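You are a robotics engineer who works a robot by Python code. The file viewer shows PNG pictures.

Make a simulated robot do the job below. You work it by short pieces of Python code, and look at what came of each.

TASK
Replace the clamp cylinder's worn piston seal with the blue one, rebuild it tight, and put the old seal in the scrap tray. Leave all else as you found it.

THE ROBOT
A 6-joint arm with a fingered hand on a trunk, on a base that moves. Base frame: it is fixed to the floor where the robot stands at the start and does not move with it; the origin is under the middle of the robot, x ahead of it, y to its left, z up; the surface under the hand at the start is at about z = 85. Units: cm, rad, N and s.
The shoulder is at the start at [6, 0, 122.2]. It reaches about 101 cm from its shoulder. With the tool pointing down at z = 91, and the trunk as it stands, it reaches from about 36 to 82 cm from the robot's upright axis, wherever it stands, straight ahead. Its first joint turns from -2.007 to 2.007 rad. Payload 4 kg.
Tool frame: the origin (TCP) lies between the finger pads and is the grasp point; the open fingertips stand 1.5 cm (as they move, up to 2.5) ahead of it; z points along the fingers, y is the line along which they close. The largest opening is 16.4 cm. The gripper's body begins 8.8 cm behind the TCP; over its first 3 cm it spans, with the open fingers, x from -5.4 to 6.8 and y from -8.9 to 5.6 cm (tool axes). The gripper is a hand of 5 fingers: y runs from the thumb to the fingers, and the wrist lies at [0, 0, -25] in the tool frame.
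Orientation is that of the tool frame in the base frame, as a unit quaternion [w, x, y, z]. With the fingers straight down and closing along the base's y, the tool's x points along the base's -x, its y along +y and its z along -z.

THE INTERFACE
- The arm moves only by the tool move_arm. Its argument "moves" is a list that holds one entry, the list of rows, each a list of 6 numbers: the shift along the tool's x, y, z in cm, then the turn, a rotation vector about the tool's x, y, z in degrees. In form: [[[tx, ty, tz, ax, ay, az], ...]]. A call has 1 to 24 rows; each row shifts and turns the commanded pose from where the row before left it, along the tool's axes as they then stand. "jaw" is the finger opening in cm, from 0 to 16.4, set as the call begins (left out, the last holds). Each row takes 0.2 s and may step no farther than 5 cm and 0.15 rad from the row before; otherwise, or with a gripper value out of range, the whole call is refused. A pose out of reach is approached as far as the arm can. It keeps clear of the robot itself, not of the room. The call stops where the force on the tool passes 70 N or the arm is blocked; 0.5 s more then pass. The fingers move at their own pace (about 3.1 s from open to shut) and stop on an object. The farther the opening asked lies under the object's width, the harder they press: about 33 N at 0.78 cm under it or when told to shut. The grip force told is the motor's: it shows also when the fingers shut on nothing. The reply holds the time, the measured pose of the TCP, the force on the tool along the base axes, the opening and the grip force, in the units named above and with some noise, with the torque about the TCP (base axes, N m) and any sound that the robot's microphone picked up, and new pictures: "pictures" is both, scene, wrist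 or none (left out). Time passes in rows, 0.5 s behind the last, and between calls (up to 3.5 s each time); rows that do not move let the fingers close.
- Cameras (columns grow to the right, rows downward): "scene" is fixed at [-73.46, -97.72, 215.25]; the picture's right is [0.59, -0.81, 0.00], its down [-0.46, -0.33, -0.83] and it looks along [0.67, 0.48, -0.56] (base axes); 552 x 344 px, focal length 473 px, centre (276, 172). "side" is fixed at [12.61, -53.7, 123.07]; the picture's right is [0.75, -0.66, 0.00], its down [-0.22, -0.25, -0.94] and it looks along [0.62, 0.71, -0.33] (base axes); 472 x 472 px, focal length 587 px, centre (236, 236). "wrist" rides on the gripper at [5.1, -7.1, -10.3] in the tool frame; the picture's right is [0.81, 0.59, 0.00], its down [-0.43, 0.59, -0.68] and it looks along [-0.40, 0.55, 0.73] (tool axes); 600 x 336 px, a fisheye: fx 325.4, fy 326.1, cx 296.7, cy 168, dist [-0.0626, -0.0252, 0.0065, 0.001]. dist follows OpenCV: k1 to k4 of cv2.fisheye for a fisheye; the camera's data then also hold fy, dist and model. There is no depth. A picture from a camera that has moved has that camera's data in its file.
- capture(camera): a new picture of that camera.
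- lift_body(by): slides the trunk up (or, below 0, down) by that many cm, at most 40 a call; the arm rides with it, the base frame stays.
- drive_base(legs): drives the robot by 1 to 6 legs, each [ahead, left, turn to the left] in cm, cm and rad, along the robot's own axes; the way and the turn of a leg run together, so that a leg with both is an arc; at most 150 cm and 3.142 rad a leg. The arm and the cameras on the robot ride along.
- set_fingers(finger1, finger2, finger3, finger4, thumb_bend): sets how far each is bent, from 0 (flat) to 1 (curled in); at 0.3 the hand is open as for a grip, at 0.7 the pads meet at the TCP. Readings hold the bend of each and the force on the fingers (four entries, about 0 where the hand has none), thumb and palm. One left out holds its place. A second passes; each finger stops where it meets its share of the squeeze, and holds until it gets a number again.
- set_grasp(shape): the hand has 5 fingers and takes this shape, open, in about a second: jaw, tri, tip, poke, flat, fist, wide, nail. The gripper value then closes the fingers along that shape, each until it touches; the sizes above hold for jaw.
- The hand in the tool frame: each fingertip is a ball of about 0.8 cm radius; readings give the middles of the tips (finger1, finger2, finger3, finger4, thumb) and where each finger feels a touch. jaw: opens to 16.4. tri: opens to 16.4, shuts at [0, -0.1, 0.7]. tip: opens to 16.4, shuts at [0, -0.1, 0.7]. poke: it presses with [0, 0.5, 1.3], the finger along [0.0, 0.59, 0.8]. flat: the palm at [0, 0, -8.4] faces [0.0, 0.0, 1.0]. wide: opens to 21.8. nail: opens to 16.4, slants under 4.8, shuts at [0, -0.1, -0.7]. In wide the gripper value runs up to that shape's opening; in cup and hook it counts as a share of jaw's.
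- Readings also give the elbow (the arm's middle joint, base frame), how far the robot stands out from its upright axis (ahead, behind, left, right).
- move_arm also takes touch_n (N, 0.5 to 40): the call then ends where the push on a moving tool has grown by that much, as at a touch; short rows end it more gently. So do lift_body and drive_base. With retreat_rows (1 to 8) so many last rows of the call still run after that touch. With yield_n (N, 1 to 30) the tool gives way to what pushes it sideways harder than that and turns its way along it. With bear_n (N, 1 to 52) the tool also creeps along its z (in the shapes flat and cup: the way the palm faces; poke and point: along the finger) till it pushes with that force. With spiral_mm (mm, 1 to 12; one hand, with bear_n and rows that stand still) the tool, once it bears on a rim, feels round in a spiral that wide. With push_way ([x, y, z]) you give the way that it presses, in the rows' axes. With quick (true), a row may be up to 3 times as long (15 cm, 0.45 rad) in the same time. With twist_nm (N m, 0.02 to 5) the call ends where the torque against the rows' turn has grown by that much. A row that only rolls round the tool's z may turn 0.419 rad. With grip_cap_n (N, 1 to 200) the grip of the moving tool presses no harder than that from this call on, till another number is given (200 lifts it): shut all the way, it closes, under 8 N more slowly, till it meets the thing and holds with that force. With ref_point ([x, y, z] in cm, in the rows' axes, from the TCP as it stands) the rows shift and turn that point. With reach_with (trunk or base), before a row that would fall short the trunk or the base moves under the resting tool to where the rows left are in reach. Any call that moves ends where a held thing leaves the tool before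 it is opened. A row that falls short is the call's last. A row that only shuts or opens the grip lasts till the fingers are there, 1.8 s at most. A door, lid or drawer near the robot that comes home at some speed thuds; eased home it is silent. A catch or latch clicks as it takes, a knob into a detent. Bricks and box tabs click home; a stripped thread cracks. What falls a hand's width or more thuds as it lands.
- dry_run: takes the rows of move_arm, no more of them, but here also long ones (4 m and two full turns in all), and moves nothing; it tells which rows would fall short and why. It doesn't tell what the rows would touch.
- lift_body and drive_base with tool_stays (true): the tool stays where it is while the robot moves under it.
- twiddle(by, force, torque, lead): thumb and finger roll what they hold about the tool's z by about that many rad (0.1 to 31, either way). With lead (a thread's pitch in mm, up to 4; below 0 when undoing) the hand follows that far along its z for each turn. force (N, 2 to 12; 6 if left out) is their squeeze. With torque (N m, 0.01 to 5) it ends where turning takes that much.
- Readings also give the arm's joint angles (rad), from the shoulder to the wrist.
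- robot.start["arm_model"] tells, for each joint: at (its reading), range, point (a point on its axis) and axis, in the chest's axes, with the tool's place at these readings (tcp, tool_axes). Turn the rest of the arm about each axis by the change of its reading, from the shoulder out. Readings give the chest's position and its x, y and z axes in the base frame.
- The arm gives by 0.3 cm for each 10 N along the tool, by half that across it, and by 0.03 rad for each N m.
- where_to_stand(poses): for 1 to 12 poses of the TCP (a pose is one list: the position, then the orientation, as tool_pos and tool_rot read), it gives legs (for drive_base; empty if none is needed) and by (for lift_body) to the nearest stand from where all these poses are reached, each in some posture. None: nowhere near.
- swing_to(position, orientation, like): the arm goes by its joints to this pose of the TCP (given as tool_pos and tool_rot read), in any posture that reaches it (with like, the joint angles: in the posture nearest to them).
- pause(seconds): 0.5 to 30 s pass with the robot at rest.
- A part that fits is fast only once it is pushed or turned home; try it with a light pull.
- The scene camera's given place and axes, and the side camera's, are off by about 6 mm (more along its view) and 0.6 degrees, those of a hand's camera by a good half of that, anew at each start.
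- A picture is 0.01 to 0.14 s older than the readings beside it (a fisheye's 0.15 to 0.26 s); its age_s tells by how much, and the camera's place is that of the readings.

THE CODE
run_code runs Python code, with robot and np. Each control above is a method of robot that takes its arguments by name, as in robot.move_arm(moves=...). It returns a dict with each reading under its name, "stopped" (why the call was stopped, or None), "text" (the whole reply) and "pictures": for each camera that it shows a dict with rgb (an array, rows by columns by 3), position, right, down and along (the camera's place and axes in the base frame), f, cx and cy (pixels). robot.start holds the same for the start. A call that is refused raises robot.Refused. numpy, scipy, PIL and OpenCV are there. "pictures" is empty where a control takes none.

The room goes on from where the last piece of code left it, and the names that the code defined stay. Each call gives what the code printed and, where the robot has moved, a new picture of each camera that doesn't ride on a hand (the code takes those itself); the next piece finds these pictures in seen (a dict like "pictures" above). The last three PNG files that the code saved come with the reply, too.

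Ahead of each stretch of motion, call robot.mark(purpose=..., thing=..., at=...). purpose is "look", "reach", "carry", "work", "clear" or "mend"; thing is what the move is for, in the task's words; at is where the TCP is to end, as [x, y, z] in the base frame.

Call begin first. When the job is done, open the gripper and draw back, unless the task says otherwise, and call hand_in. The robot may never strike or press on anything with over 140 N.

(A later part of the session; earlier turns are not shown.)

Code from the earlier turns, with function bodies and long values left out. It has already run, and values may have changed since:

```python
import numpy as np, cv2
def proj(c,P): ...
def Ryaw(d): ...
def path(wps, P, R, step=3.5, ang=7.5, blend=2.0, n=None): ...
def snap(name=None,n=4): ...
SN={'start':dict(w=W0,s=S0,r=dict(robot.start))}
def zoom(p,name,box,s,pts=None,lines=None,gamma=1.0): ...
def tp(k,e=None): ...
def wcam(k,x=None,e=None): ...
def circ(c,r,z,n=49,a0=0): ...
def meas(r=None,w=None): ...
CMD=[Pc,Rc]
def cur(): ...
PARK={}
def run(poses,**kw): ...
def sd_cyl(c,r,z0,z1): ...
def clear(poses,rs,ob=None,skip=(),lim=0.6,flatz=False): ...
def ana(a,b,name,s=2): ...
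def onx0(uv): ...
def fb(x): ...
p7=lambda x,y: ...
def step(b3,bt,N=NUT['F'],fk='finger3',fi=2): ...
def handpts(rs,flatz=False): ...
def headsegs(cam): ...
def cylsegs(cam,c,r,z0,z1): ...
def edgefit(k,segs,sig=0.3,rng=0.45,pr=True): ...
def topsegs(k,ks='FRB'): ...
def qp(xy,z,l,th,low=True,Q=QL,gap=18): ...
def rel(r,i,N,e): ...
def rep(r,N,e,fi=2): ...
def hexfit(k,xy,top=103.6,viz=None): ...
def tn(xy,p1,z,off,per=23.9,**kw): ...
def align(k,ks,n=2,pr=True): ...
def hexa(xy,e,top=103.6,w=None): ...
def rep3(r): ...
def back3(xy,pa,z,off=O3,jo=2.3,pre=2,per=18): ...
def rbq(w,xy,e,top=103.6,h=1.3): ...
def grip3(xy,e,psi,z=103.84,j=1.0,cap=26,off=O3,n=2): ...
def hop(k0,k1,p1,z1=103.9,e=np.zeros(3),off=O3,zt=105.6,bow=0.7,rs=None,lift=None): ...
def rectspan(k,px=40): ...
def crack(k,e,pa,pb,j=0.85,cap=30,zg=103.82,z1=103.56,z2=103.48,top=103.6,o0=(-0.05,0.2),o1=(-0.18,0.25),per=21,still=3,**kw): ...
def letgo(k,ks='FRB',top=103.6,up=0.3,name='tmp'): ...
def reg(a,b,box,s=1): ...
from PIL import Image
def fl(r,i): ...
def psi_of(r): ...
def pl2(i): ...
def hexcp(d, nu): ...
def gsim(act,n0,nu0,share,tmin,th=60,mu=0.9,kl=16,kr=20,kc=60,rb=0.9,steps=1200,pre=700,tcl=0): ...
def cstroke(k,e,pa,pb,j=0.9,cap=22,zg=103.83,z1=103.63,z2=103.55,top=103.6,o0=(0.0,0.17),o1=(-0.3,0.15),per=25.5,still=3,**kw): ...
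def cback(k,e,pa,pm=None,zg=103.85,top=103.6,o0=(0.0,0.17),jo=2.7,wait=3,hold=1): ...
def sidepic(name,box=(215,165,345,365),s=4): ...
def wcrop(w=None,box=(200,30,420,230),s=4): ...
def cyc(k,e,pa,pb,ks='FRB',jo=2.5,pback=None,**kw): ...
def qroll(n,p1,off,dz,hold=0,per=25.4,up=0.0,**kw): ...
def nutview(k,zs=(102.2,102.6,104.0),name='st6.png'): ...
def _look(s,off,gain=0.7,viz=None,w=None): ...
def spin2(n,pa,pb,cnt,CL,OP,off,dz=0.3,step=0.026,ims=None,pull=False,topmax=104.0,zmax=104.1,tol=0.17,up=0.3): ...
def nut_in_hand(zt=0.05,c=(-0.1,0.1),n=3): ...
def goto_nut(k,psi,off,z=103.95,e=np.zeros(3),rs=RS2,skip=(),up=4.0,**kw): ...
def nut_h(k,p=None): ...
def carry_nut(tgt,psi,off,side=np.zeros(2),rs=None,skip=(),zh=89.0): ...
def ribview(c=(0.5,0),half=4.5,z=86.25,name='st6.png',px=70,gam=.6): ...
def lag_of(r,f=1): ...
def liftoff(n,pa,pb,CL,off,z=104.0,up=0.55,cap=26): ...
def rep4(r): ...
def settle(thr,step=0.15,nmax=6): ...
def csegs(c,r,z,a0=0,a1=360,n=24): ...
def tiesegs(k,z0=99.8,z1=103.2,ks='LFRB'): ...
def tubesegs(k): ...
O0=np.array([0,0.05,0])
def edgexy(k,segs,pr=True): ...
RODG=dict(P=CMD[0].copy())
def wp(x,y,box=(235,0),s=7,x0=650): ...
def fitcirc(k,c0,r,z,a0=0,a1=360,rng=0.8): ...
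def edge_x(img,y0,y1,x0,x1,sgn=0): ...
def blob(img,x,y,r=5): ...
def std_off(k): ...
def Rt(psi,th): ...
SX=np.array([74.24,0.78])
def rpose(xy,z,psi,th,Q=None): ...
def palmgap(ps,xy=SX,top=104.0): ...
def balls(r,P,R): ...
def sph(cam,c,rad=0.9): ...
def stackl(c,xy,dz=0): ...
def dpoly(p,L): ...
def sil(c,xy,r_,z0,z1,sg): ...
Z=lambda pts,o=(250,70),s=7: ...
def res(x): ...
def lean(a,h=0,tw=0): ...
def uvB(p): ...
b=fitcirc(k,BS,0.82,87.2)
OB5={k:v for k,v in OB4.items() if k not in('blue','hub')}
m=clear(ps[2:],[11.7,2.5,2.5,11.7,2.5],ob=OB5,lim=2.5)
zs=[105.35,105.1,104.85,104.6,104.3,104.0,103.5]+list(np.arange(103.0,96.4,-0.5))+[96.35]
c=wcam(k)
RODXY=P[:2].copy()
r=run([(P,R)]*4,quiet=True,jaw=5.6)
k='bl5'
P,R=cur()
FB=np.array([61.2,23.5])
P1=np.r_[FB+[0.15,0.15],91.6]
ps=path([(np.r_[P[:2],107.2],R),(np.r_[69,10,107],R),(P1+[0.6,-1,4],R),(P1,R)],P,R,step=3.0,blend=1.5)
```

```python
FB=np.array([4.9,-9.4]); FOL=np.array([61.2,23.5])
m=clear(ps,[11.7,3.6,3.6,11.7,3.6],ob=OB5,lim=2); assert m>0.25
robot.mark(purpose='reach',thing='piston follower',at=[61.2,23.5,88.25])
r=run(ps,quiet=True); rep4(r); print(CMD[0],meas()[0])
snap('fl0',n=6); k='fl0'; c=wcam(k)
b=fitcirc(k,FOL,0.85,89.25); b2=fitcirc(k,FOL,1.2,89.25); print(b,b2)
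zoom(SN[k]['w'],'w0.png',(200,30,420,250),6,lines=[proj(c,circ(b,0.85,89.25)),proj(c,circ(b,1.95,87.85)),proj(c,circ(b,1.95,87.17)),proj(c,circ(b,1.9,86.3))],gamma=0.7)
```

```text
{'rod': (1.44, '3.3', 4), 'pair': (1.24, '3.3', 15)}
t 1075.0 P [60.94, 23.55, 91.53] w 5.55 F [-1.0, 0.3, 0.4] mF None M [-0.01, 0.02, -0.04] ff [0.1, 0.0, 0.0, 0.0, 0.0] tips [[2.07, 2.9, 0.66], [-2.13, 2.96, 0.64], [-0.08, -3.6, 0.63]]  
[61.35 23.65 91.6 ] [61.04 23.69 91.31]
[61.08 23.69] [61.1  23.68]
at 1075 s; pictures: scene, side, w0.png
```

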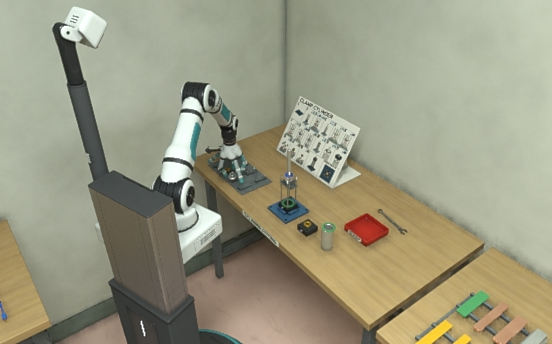

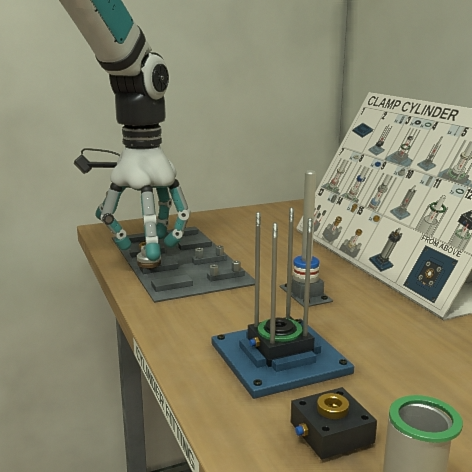

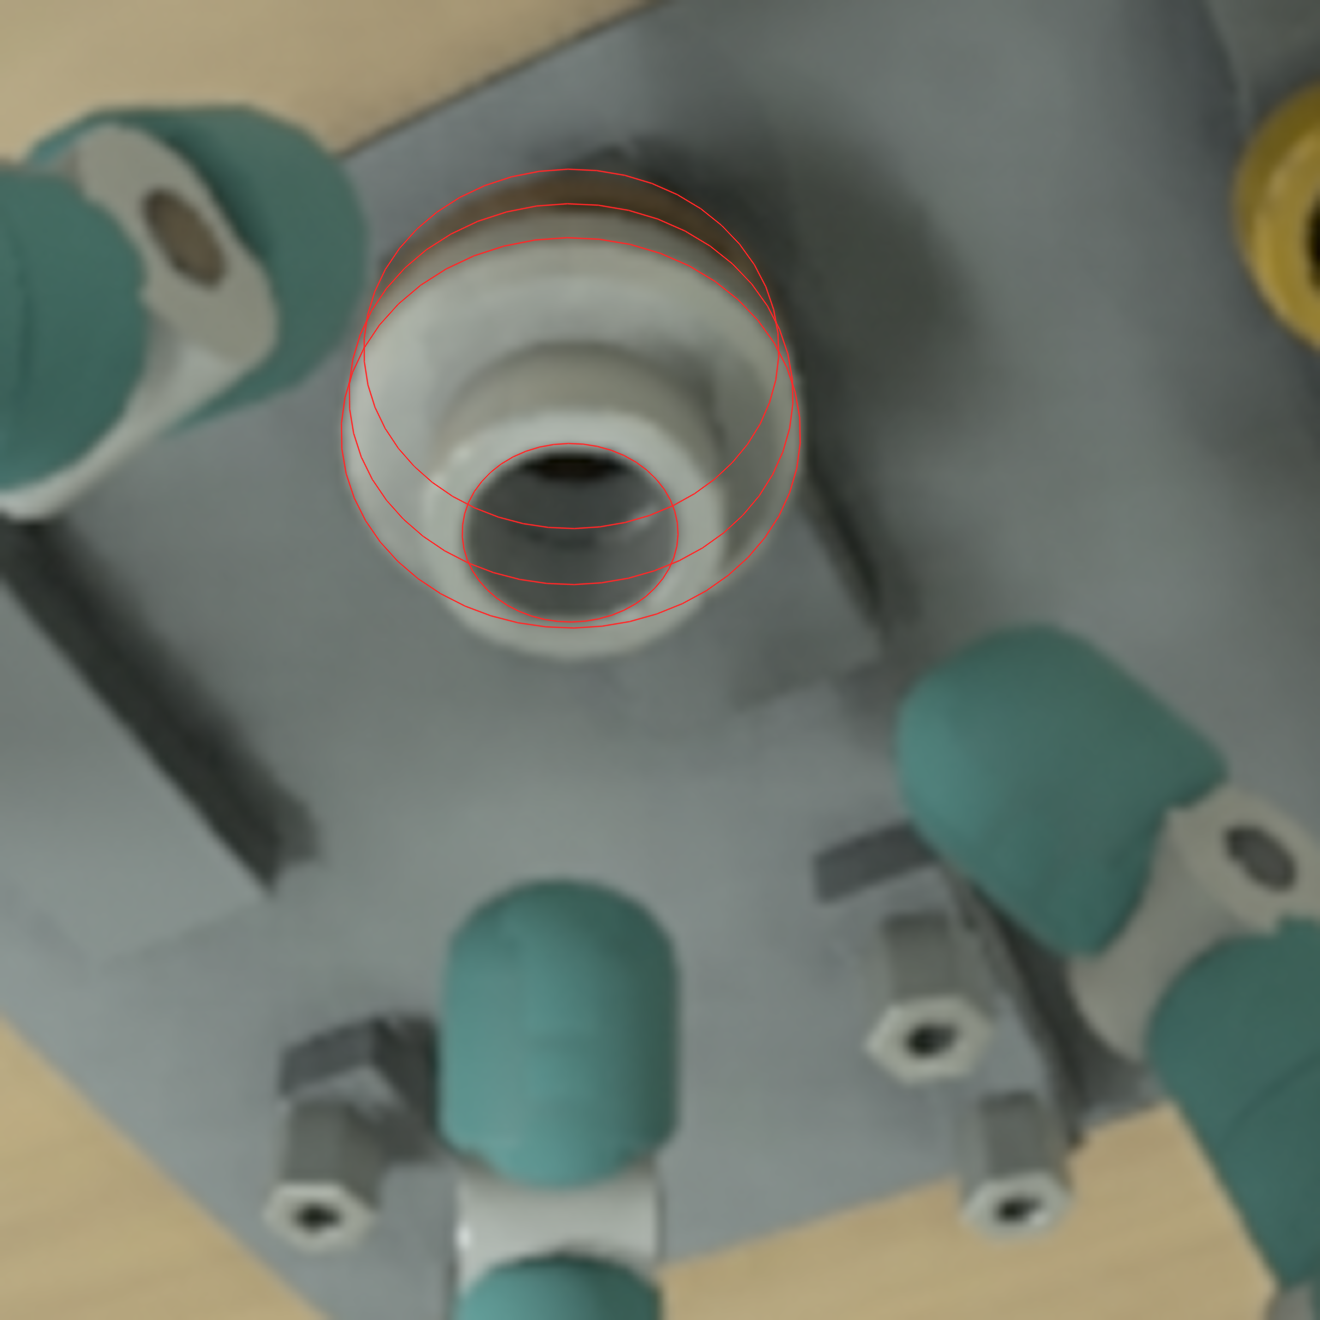

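```python
Pk,Rk=tp('fl0'); P,R=cur(); e=P-Pk; print(Pk,e)
Pg=np.r_[b[:2]+e[:2],88.33]-R@np.array([0,-0.02,0])
r=run(path([(Pg+[0,0,1.2],R),(Pg,R)],P,R,step=1.3),quiet=True); rep4(r); print(meas()[0])
r=run([(Pg,R)]*5,quiet=True,jaw=3.2,grip_cap_n=10); rep4(r); print(r.get('touch'))
robot.mark(purpose='carry',thing='piston follower',at=[float(SX[0]),float(SX[1]),96.4])
r=run([(Pg+[0,0,h],R) for h in (0.2,0.7,1.3,1.8)],quiet=True); rep4(r)
snap('fl1',n=4)
zoom(SN['fl1']['w'],'w0.png',(200,60,420,260),4,gamma=0.7)
zoom(SN['fl1']['s'],'s0.png',(100,200,200,300),9,gamma=0.7)
```

```text
[61.04 23.69 91.31] [ 0.31 -0.04  0.29]
t 1076.2 P [61.09, 23.52, 88.17] w 5.55 F [-0.9, -0.1, 0.0] mF None M [0.01, -0.02, 0.02] ff [0.0, 0.0, 0.0, 0.0, 0.1] tips [[2.07, 2.9, 0.66], [-2.13, 2.96, 0.64], [-0.08, -3.6, 0.63]]  
[61.17 23.55 88.19]
t 1078.5 P [61.09, 23.5, 88.17] w 3.6 F [0.2, -0.3, 0.2] mF [0.09, -0.09, -0.03] M [0.02, 0.0, 0.01] ff [0.1, 4.3, 3.6, 0.0, 6.7] tips [[1.57, 1.99, 0.6], [-1.37, 1.96, 0.62], [0.05, -2.57, 0.65]]  
[None, [1.19, 1.52, 0.65], [-1.1, 1.53, 0.65], None, [0.05, -1.81, 0.66]]
t 1079.8 P [61.12, 23.38, 90.09] w 3.66 F [-0.2, -0.8, -1.4] mF None M [-0.04, 0.02, 0.03] ff [0.0, 5.1, 4.1, 0.0, 7.7] tips [[1.57, 1.99, 0.6], [-1.37, 1.96, 0.62], [0.03, -2.43, 0.57]]
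at 1080 s; pictures: scene, side, w0.png, s0.png
```

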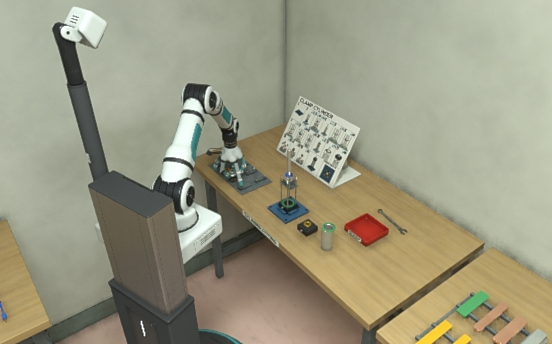

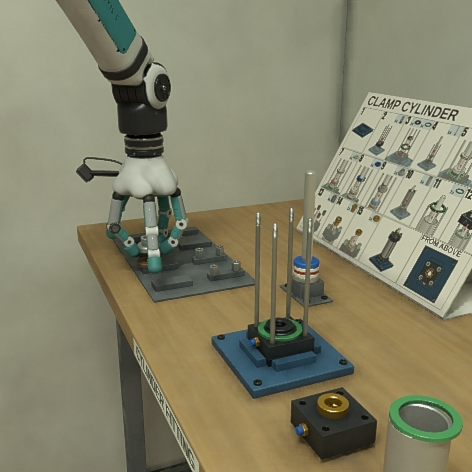

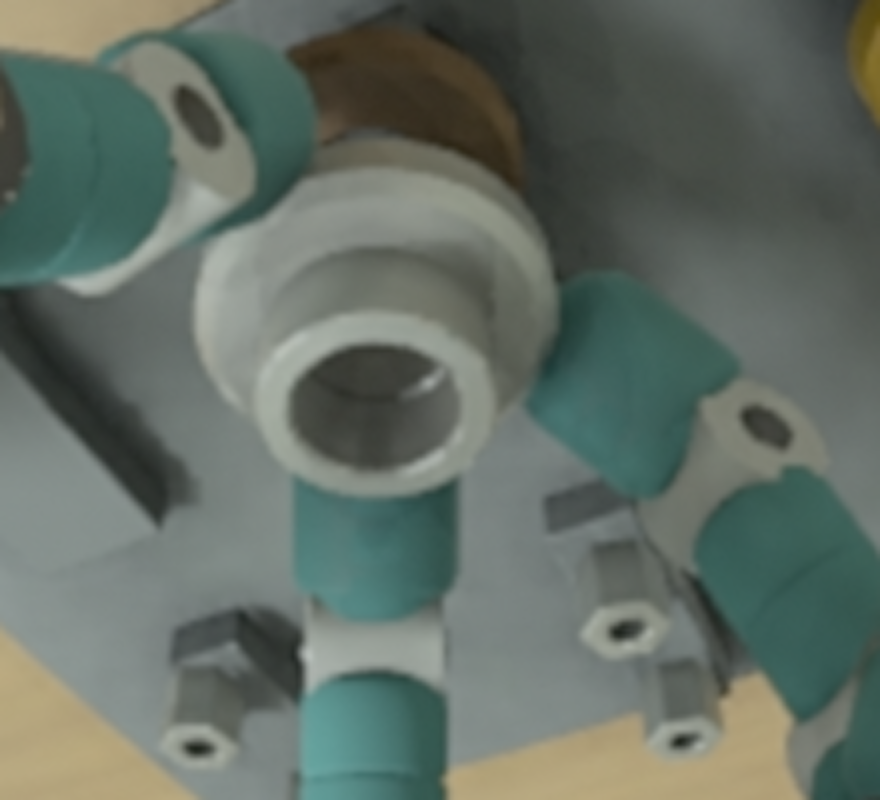

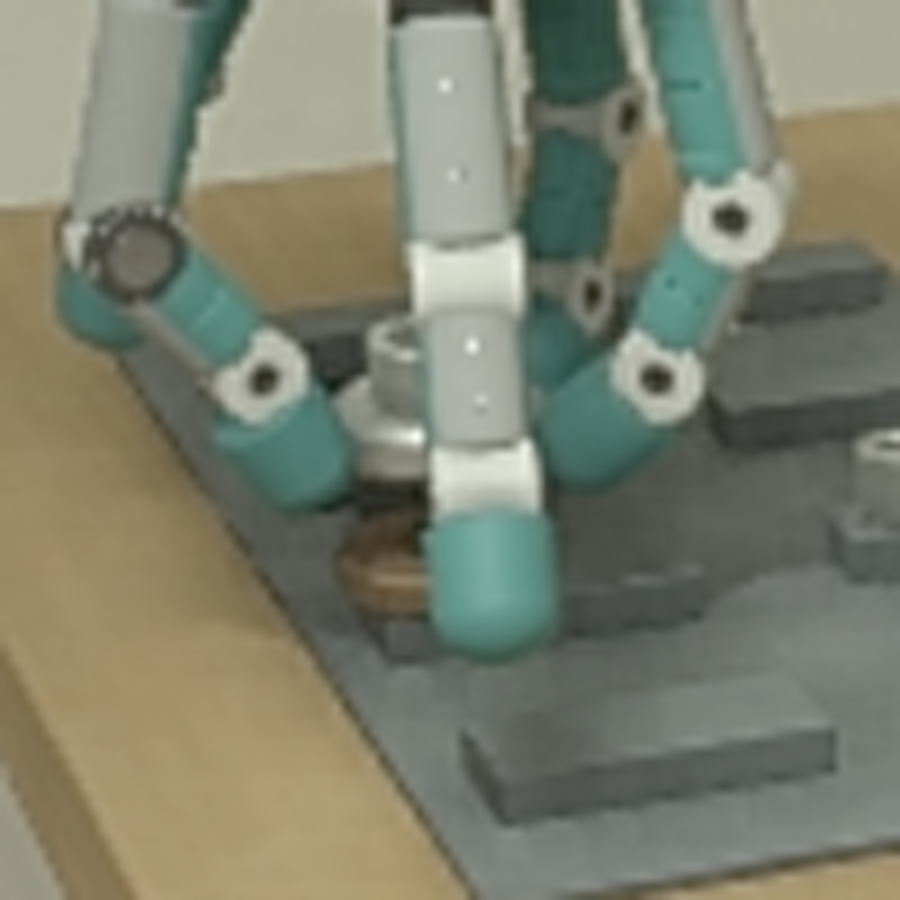

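```python
P,R=cur(); P1=np.r_[RODXY-[0.11,0.11],105.8]
ps=path([(P+[0.5,-0.7,5],R),(np.r_[66,13,105],R),(np.r_[72,4,108.2],R),(P1+[0,0,1.4],R),(P1,R)],P,R,step=2.8,blend=2.0)+[(P1,R)]
print(len(ps)); m=clear(ps[2:],[11.7,2.5,2.5,11.7,2.5],ob=OB5,lim=2.5); assert m>0.6
r=run(ps,quiet=True); rep4(r); print(CMD[0],meas()[0])
snap('fl2',n=10); k='fl2'; c=wcam(k)
zoom(SN[k]['w'],'w0.png',(220,0,400,220),7,gamma=0.8)
zoom(SN[k]['s'],'s0.png',(270,130,350,210),14,gamma=0.8)
```

```text
15
{'rod': (1.2, '3.3', 12)}
t 1083.0 P [74.11, 0.86, 105.69] w 3.66 F [-0.1, 1.1, -0.5] mF None M [-0.02, 0.02, 0.03] ff [0.0, 5.0, 4.0, 0.1, 7.6] tips [[1.57, 1.99, 0.6], [-1.37, 1.96, 0.62], [0.03, -2.43, 0.57]]  
[ 74.38   1.05 105.8 ] [ 74.15   0.92 105.73]
at 1083 s; pictures: scene, side, w0.png, s0.png
```

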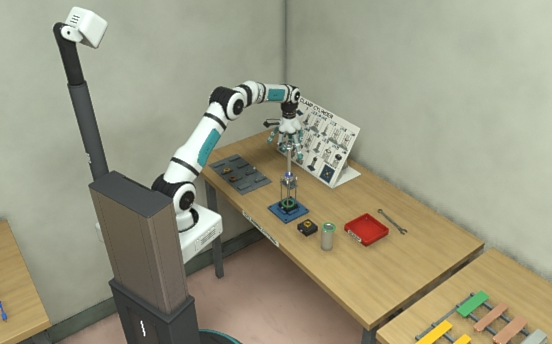

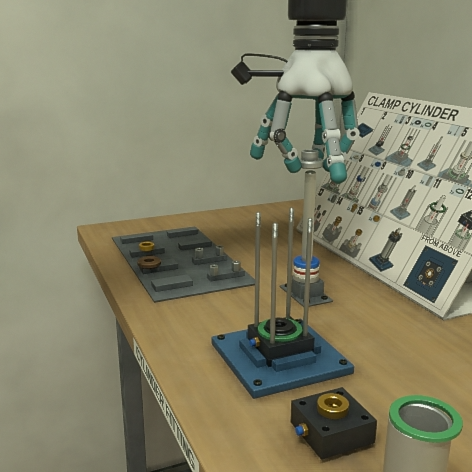

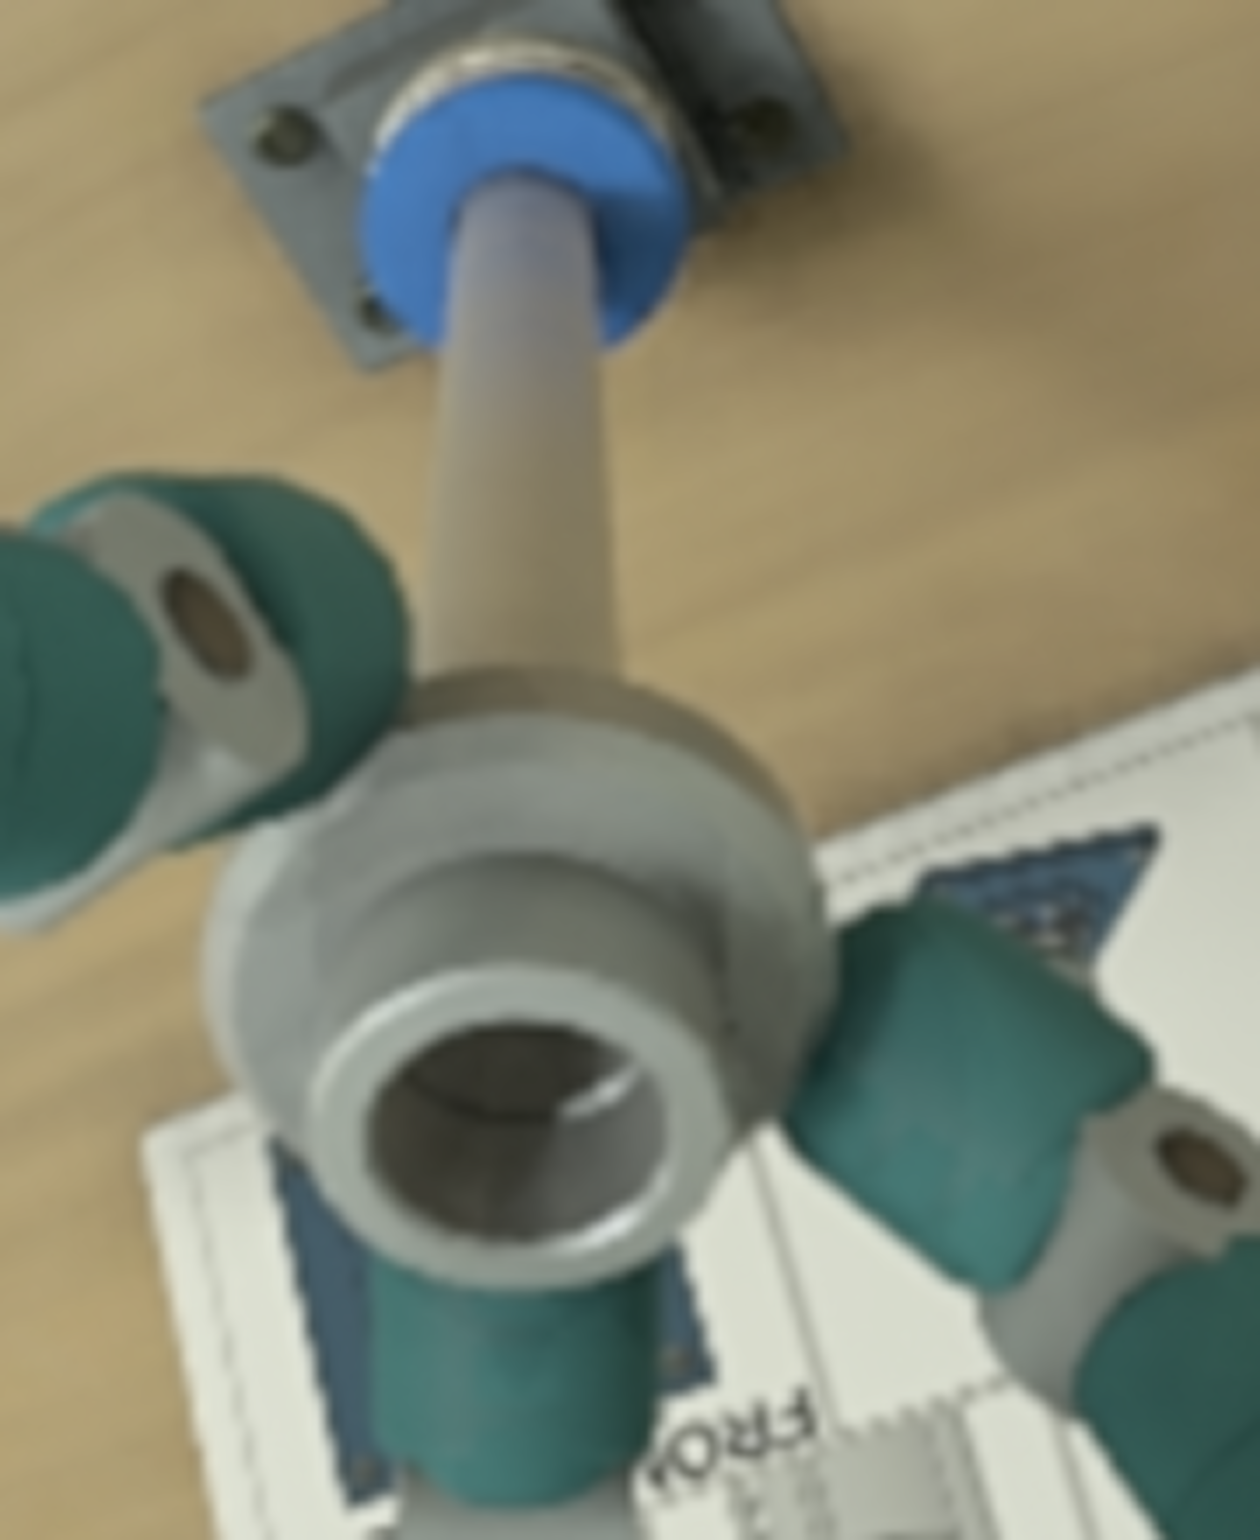

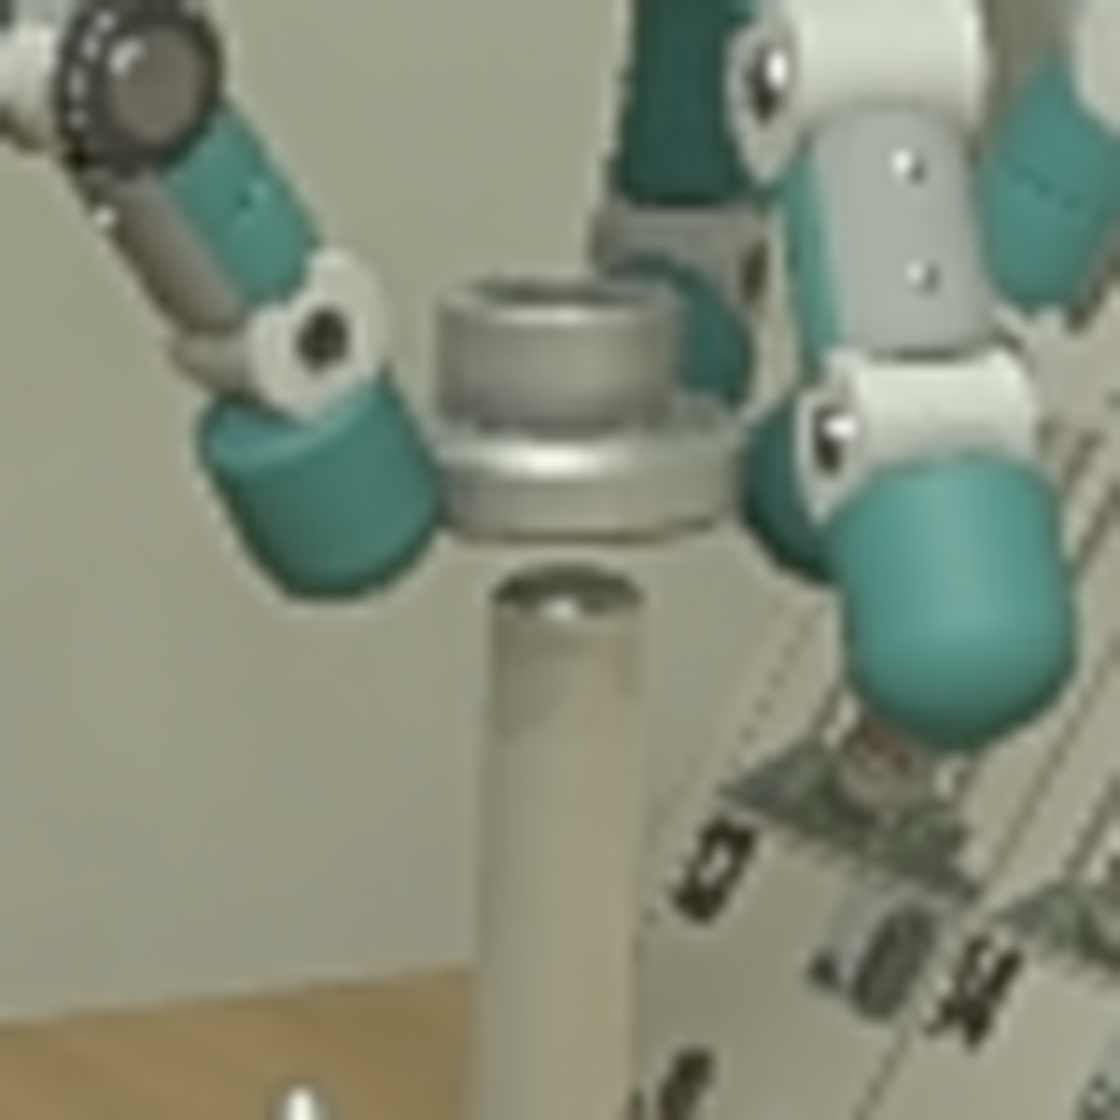

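```python
P,R=cur(); P=P+[0.09,-0.06,0]
zs=[105.6,105.35,105.1,104.85,104.6,104.3,104.0,103.6,103.2]+list(np.arange(102.75,96.4,-0.5))+[96.3]
r=run([(np.r_[P[:2],z],R) for z in zs],quiet=True,touch_n=3.0); rep4(r); print(CMD[0],meas()[0],r['finger forces'])
if not r['stopped']:
    P,R=cur()
    r=run([(P,R)]*4,quiet=True,jaw=5.6); rep4(r)
snap('fl3',n=6); k='fl3'; c=wcam(k)
zoom(SN[k]['w'],'w0.png',(220,20,400,200),5,gamma=0.8)
zoom(SN[k]['s'],'s0.png',(270,200,350,310),10,gamma=0.8)
```

```text
t 1088.0 P [74.29, 0.77, 96.31] w 3.63 F [-0.1, 0.1, -0.5] mF None M [0.01, -0.01, 0.01] ff [0.1, 5.4, 3.4, 0.0, 7.7] tips [[1.57, 1.99, 0.6], [-1.37, 1.96, 0.62], [0.03, -2.43, 0.57]]  
[74.47  0.99 96.3 ] [74.31  0.86 96.22] [0.1, 5.4, 3.4, 0.0, 7.7, 0.1]
t 1089.9 P [74.28, 0.8, 96.35] w 5.7 F [0.6, -0.5, 0.1] mF [0.1, -0.01, -0.32] M [-0.02, 0.04, 0.02] ff [0.1, 0.0, 0.0, 0.1, 0.0] tips [[2.08, 2.88, 0.69], [-2.14, 2.99, 0.6], [0.03, -3.65, 0.49]]
at 1090 s; pictures: scene, side, w0.png, s0.png
```

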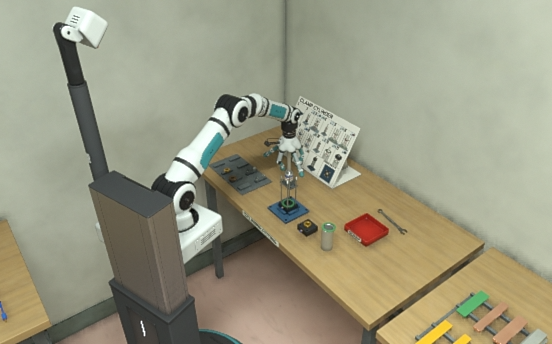

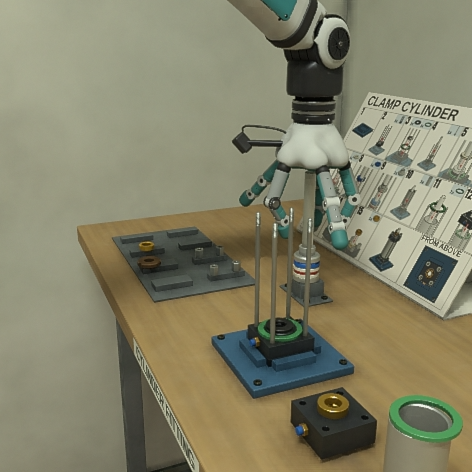

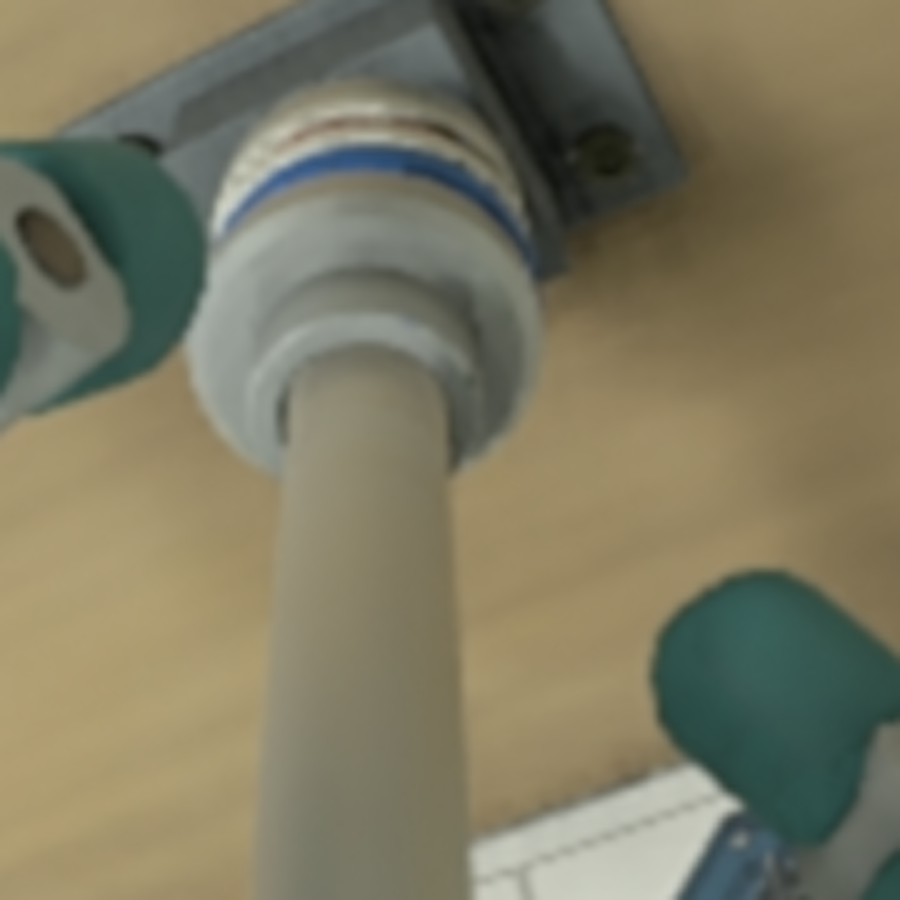

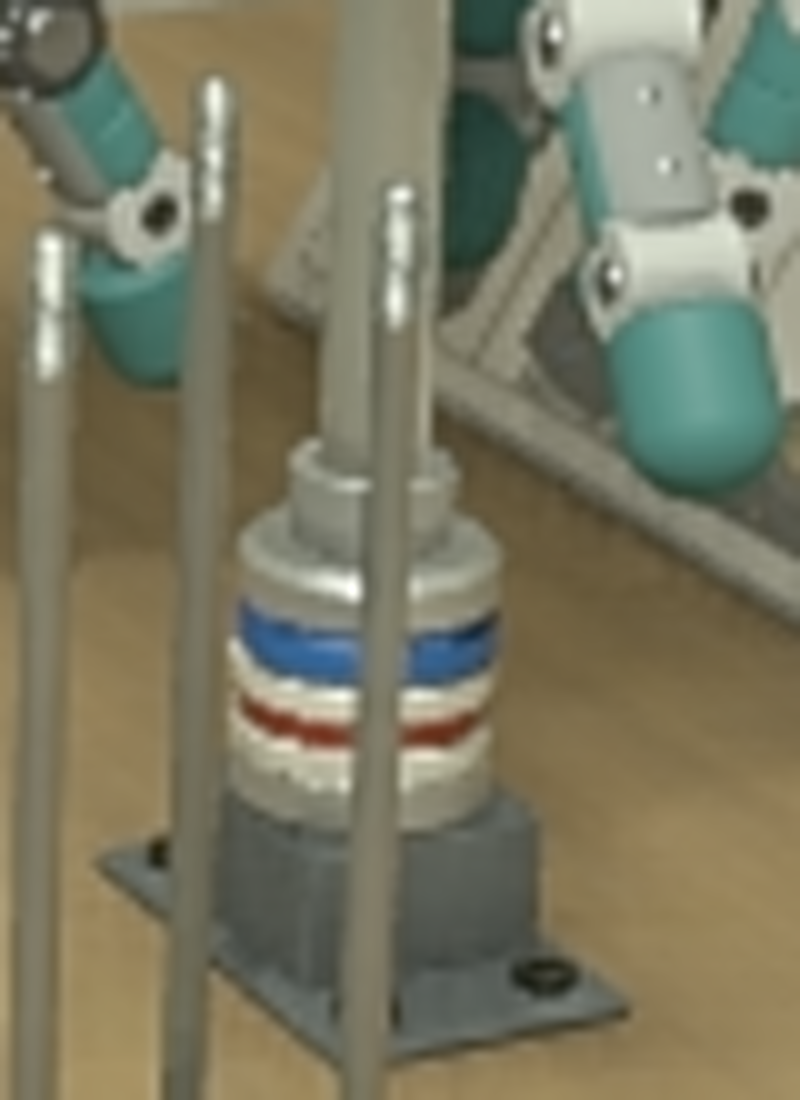

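```python
P,R=cur(); RXY=P[:2]+(R@np.array([0.12,-0.02,0]))[:2]; print(RXY)   # rod axis in command coordinates
Qp=np.array([0,2.7,0.68]); thp=24
def ppose(z,th=thp,s=1): return rpose(RXY,z,-100,th,Qp*s)
Pa,Ra=ppose(96.9); Pb,Rb=ppose(93.3)
ps=path([(Pa,Ra),(Pb,Rb)],P,R,step=1.4,ang=5,blend=0.6)
print(len(ps),palmgap(ps,xy=RXY)); OB6={k:v for k,v in OB5.items() if k not in('rod','stack')}; OB6['rod']=sd_cyl(RXY,0.8,88,104)
clear(ps+[ppose(92.2)],[11.7,3.4,3.4,11.7,3.4],ob=OB6,lim=2)
a=zoom(SN['std3']['s'],None,(285,230,335,300),12,gamma=0.8); b_=zoom(SN['fl3']['s'],None,(285,230,335,300),12,gamma=0.8)
Image.fromarray(np.hstack([a,b_])).save('a.png')
```

```text
[74.47  1.11]
9 0.4
{'rod': (0.47, '3.3', 9)}
at 1090 s; pictures: a.png
```

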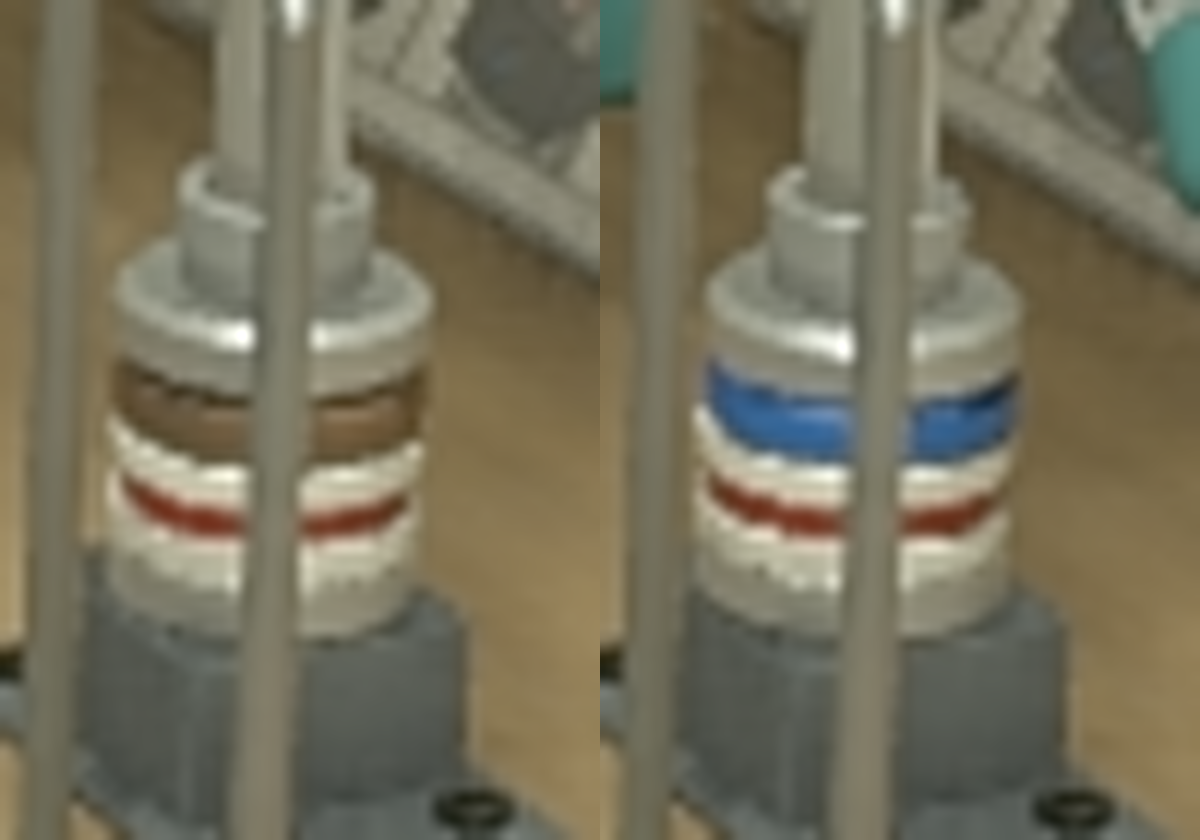

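```python
robot.mark(purpose='work',thing='piston follower (press home)',at=[float(x) for x in ppose(92.2)[0]])
r=run(ps,quiet=True,jaw=5.3); rep4(r); print(r['finger forces'],CMD[0],meas()[0])
snap('pr0',n=4)
r=run([ppose(z) for z in np.arange(93.1,91.2,-0.15)],quiet=True,jaw=4.9,touch_n=13); rep4(r); print(r['finger forces'],r.get('touch'),CMD[0],meas()[0])
snap('pr1',n=4)
Image.fromarray(np.hstack([zoom(SN[k]['w'],None,(250,70,420,270),5,gamma=0.7) for k in('pr0','pr1')])).save('w0.png')
zoom(SN['pr1']['s'],'s0.png',(260,160,360,320),6,gamma=0.8)
```

```text
t 1092.1 P [71.62, 1.39, 92.8] w 5.24 F [-0.7, 0.2, -0.8] mF None M [0.0, 0.0, -0.02] ff [0.0, 0.0, 0.0, 0.0, 0.0] tips [[2.03, 2.76, 0.65], [-1.97, 2.84, 0.64], [-0.06, -3.44, 0.72]]  
[0.0, 0.0, 0.0, 0.0, 0.0, 0.0] [71.77  1.59 92.82] [71.56  1.5  92.82]
t 1094.6 P [71.71, 1.21, 92.09] w 4.89 F [-1.3, -1.3, 2.8] mF None M [-0.02, -0.06, -0.07] ff [0.0, 0.4, 3.4, 0.0, 0.0] tips [[1.88, 2.69, 0.64], [-1.93, 2.7, 0.74], [0.0, -3.29, 0.67]] stopped in row 10: the force on the tool changed by as much as was asked; the commanded pose now lies on the row's line, as far along as the tool got {'heard': 'snap'}
[0.0, 0.4, 3.4, 0.0, 0.0, 0.1] [None, [1.4, 2.7, 1.23], [-1.41, 2.7, 1.18], None, None] [71.82  1.39 92.13] [71.82  1.39 92.13]
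at 1095 s; pictures: scene, side, w0.png, s0.png
```

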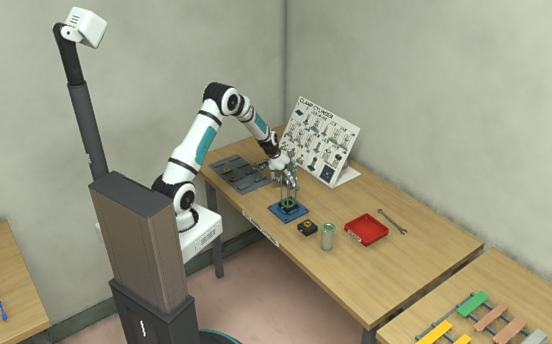

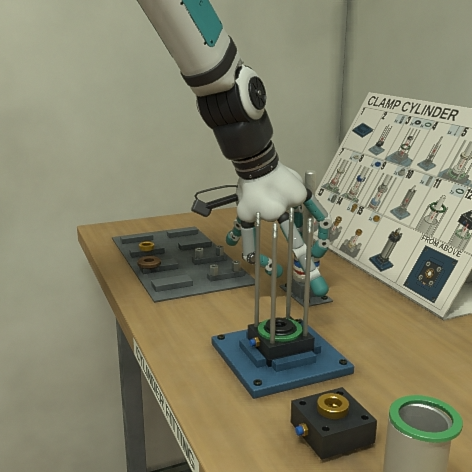

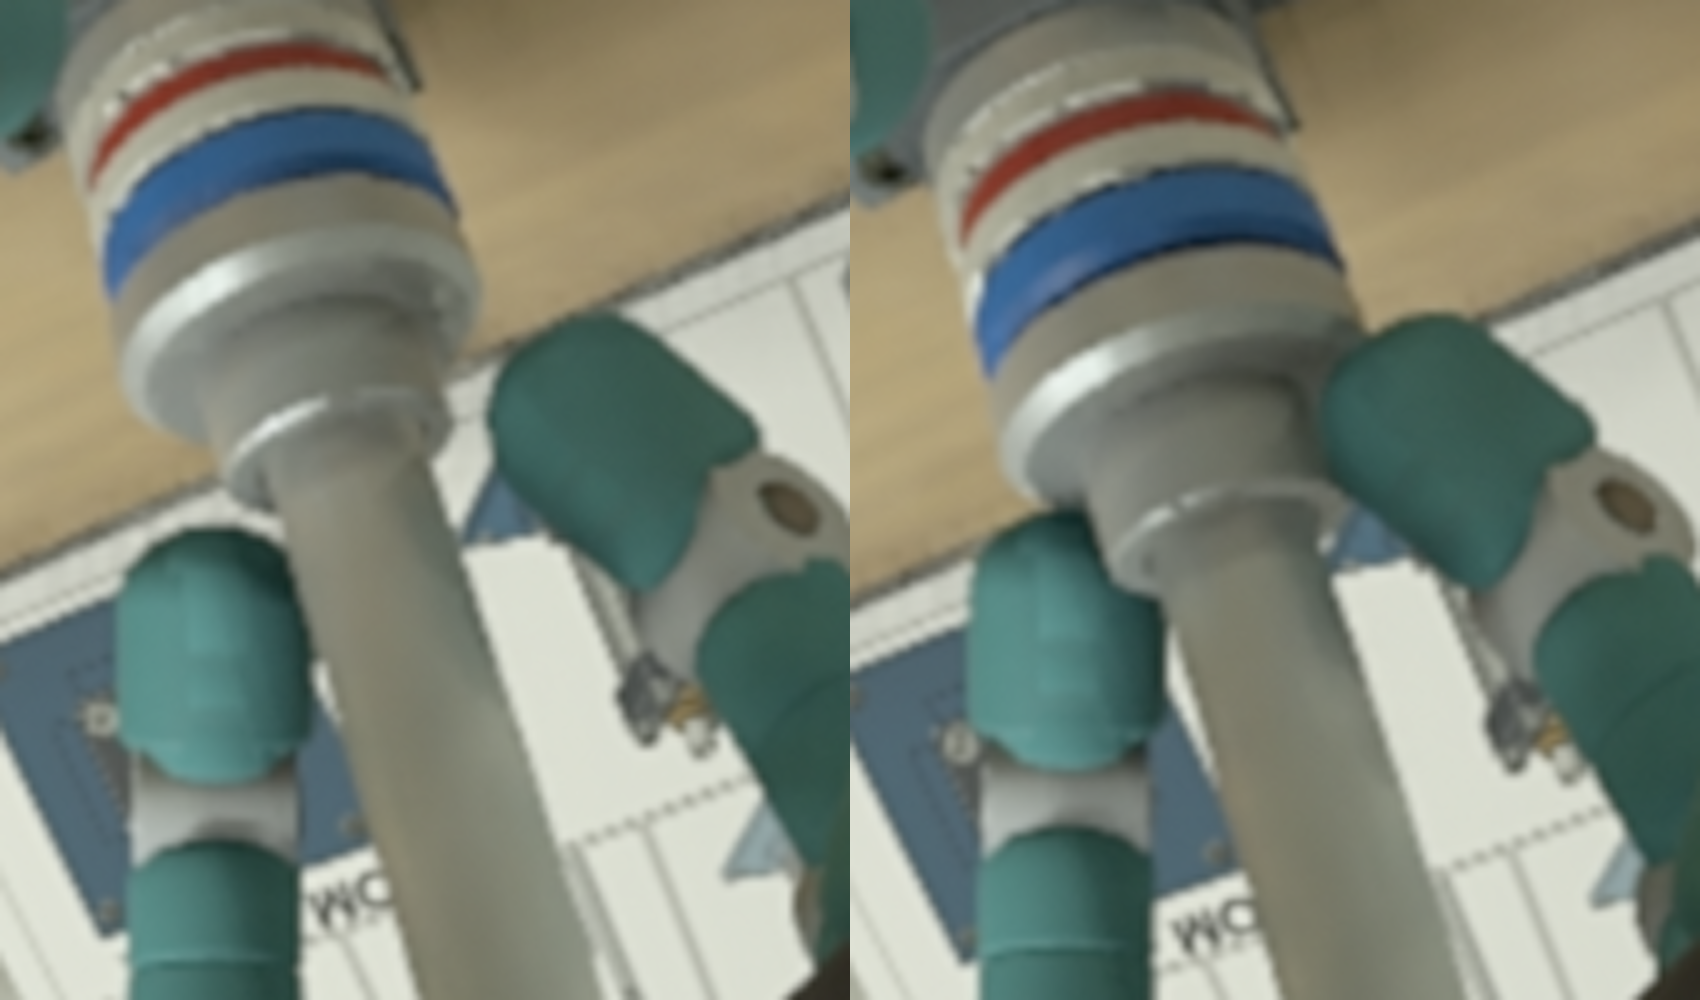

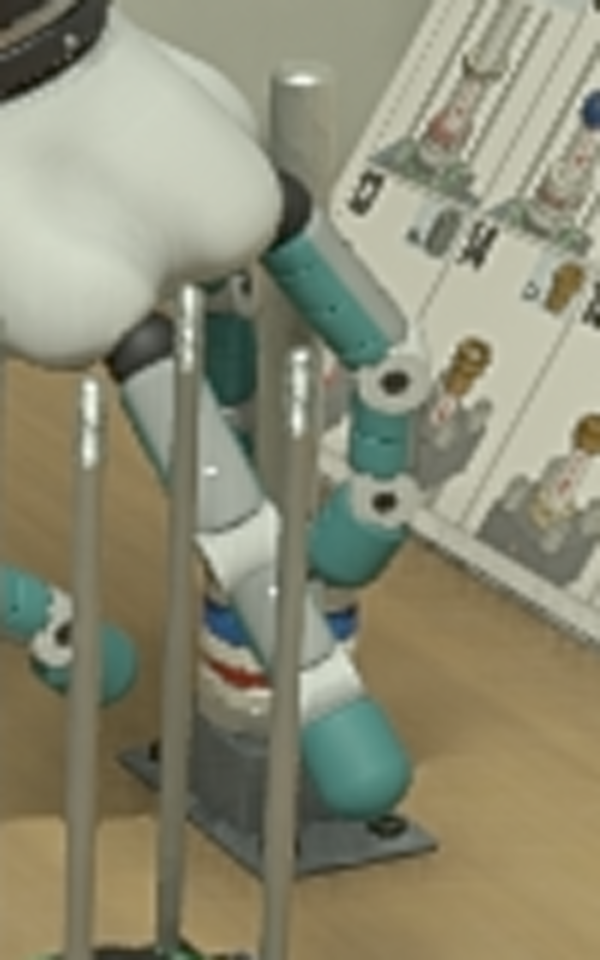

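```python
print(O0,RODG,PARK['rod'])
P,R=cur(); R1=Ryaw(-100); ax=np.array([74.32,0.93])+[0.1,0.1]
P1=np.r_[ax,103.42]-R1@np.r_[O0[:2],0]
ps=path([(P+[0,0,5.5],R),(P1,R1)],P,R,step=1.6,ang=5,blend=0.6)
print(len(ps),palmgap(ps,xy=ax-[0.1,0.1])); OB6['rod']=sd_cyl(ax-[0.05,0.05],0.8,88,104); m=clear(ps,[11.7,3.4,3.4,11.7,3.4],ob=OB6,lim=2); assert m>0.15
robot.mark(purpose='reach',thing='piston rod',at=[float(x) for x in P1])
r=run(ps,quiet=True,jaw=5.3); rep4(r); print(CMD[0],meas()[0])
snap('rb0',n=6); k='rb0'; c=wcam(k); Pk,Rk=tp(k)
b=fitcirc(k,ax,0.65,104.0); print('rod top',b,'tool',Rk.T@(np.r_[b,104]-Pk))
a=zoom(SN[k]['w'],None,(220,10,400,220),5,lines=[proj(c,circ(b,0.65,104.0))],gamma=0.8); b_=zoom(SN['std3']['w'],None,(220,10,400,220),5,gamma=0.8)
Image.fromarray(np.hstack([a,b_])).save('w0.png')
```

```text
[0.   0.05 0.  ] {'P': array([ 58.02,  -9.75, 105.7 ])} {'P': array([ 74.25,   0.63, 103.33]), 'psi': -100}
10 0.29
{'rod': (0.46, '2.3', 2)}
t 1097.1 P [74.28, 1.0, 103.23] w 5.25 F [0.3, -0.3, 0.4] mF None M [0.02, 0.01, 0.03] ff [0.0, 0.0, 0.2, 0.1, 0.0] tips [[1.92, 2.89, 0.7], [-2.0, 2.81, 0.68], [0.04, -3.5, 0.72]]  
[ 74.37   1.04 103.42] [ 74.3    1.15 103.26]
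rod top [74.52  0.8 ] tool [-0.31  0.27 -0.74]
at 1097 s; pictures: scene, side, w0.png
```

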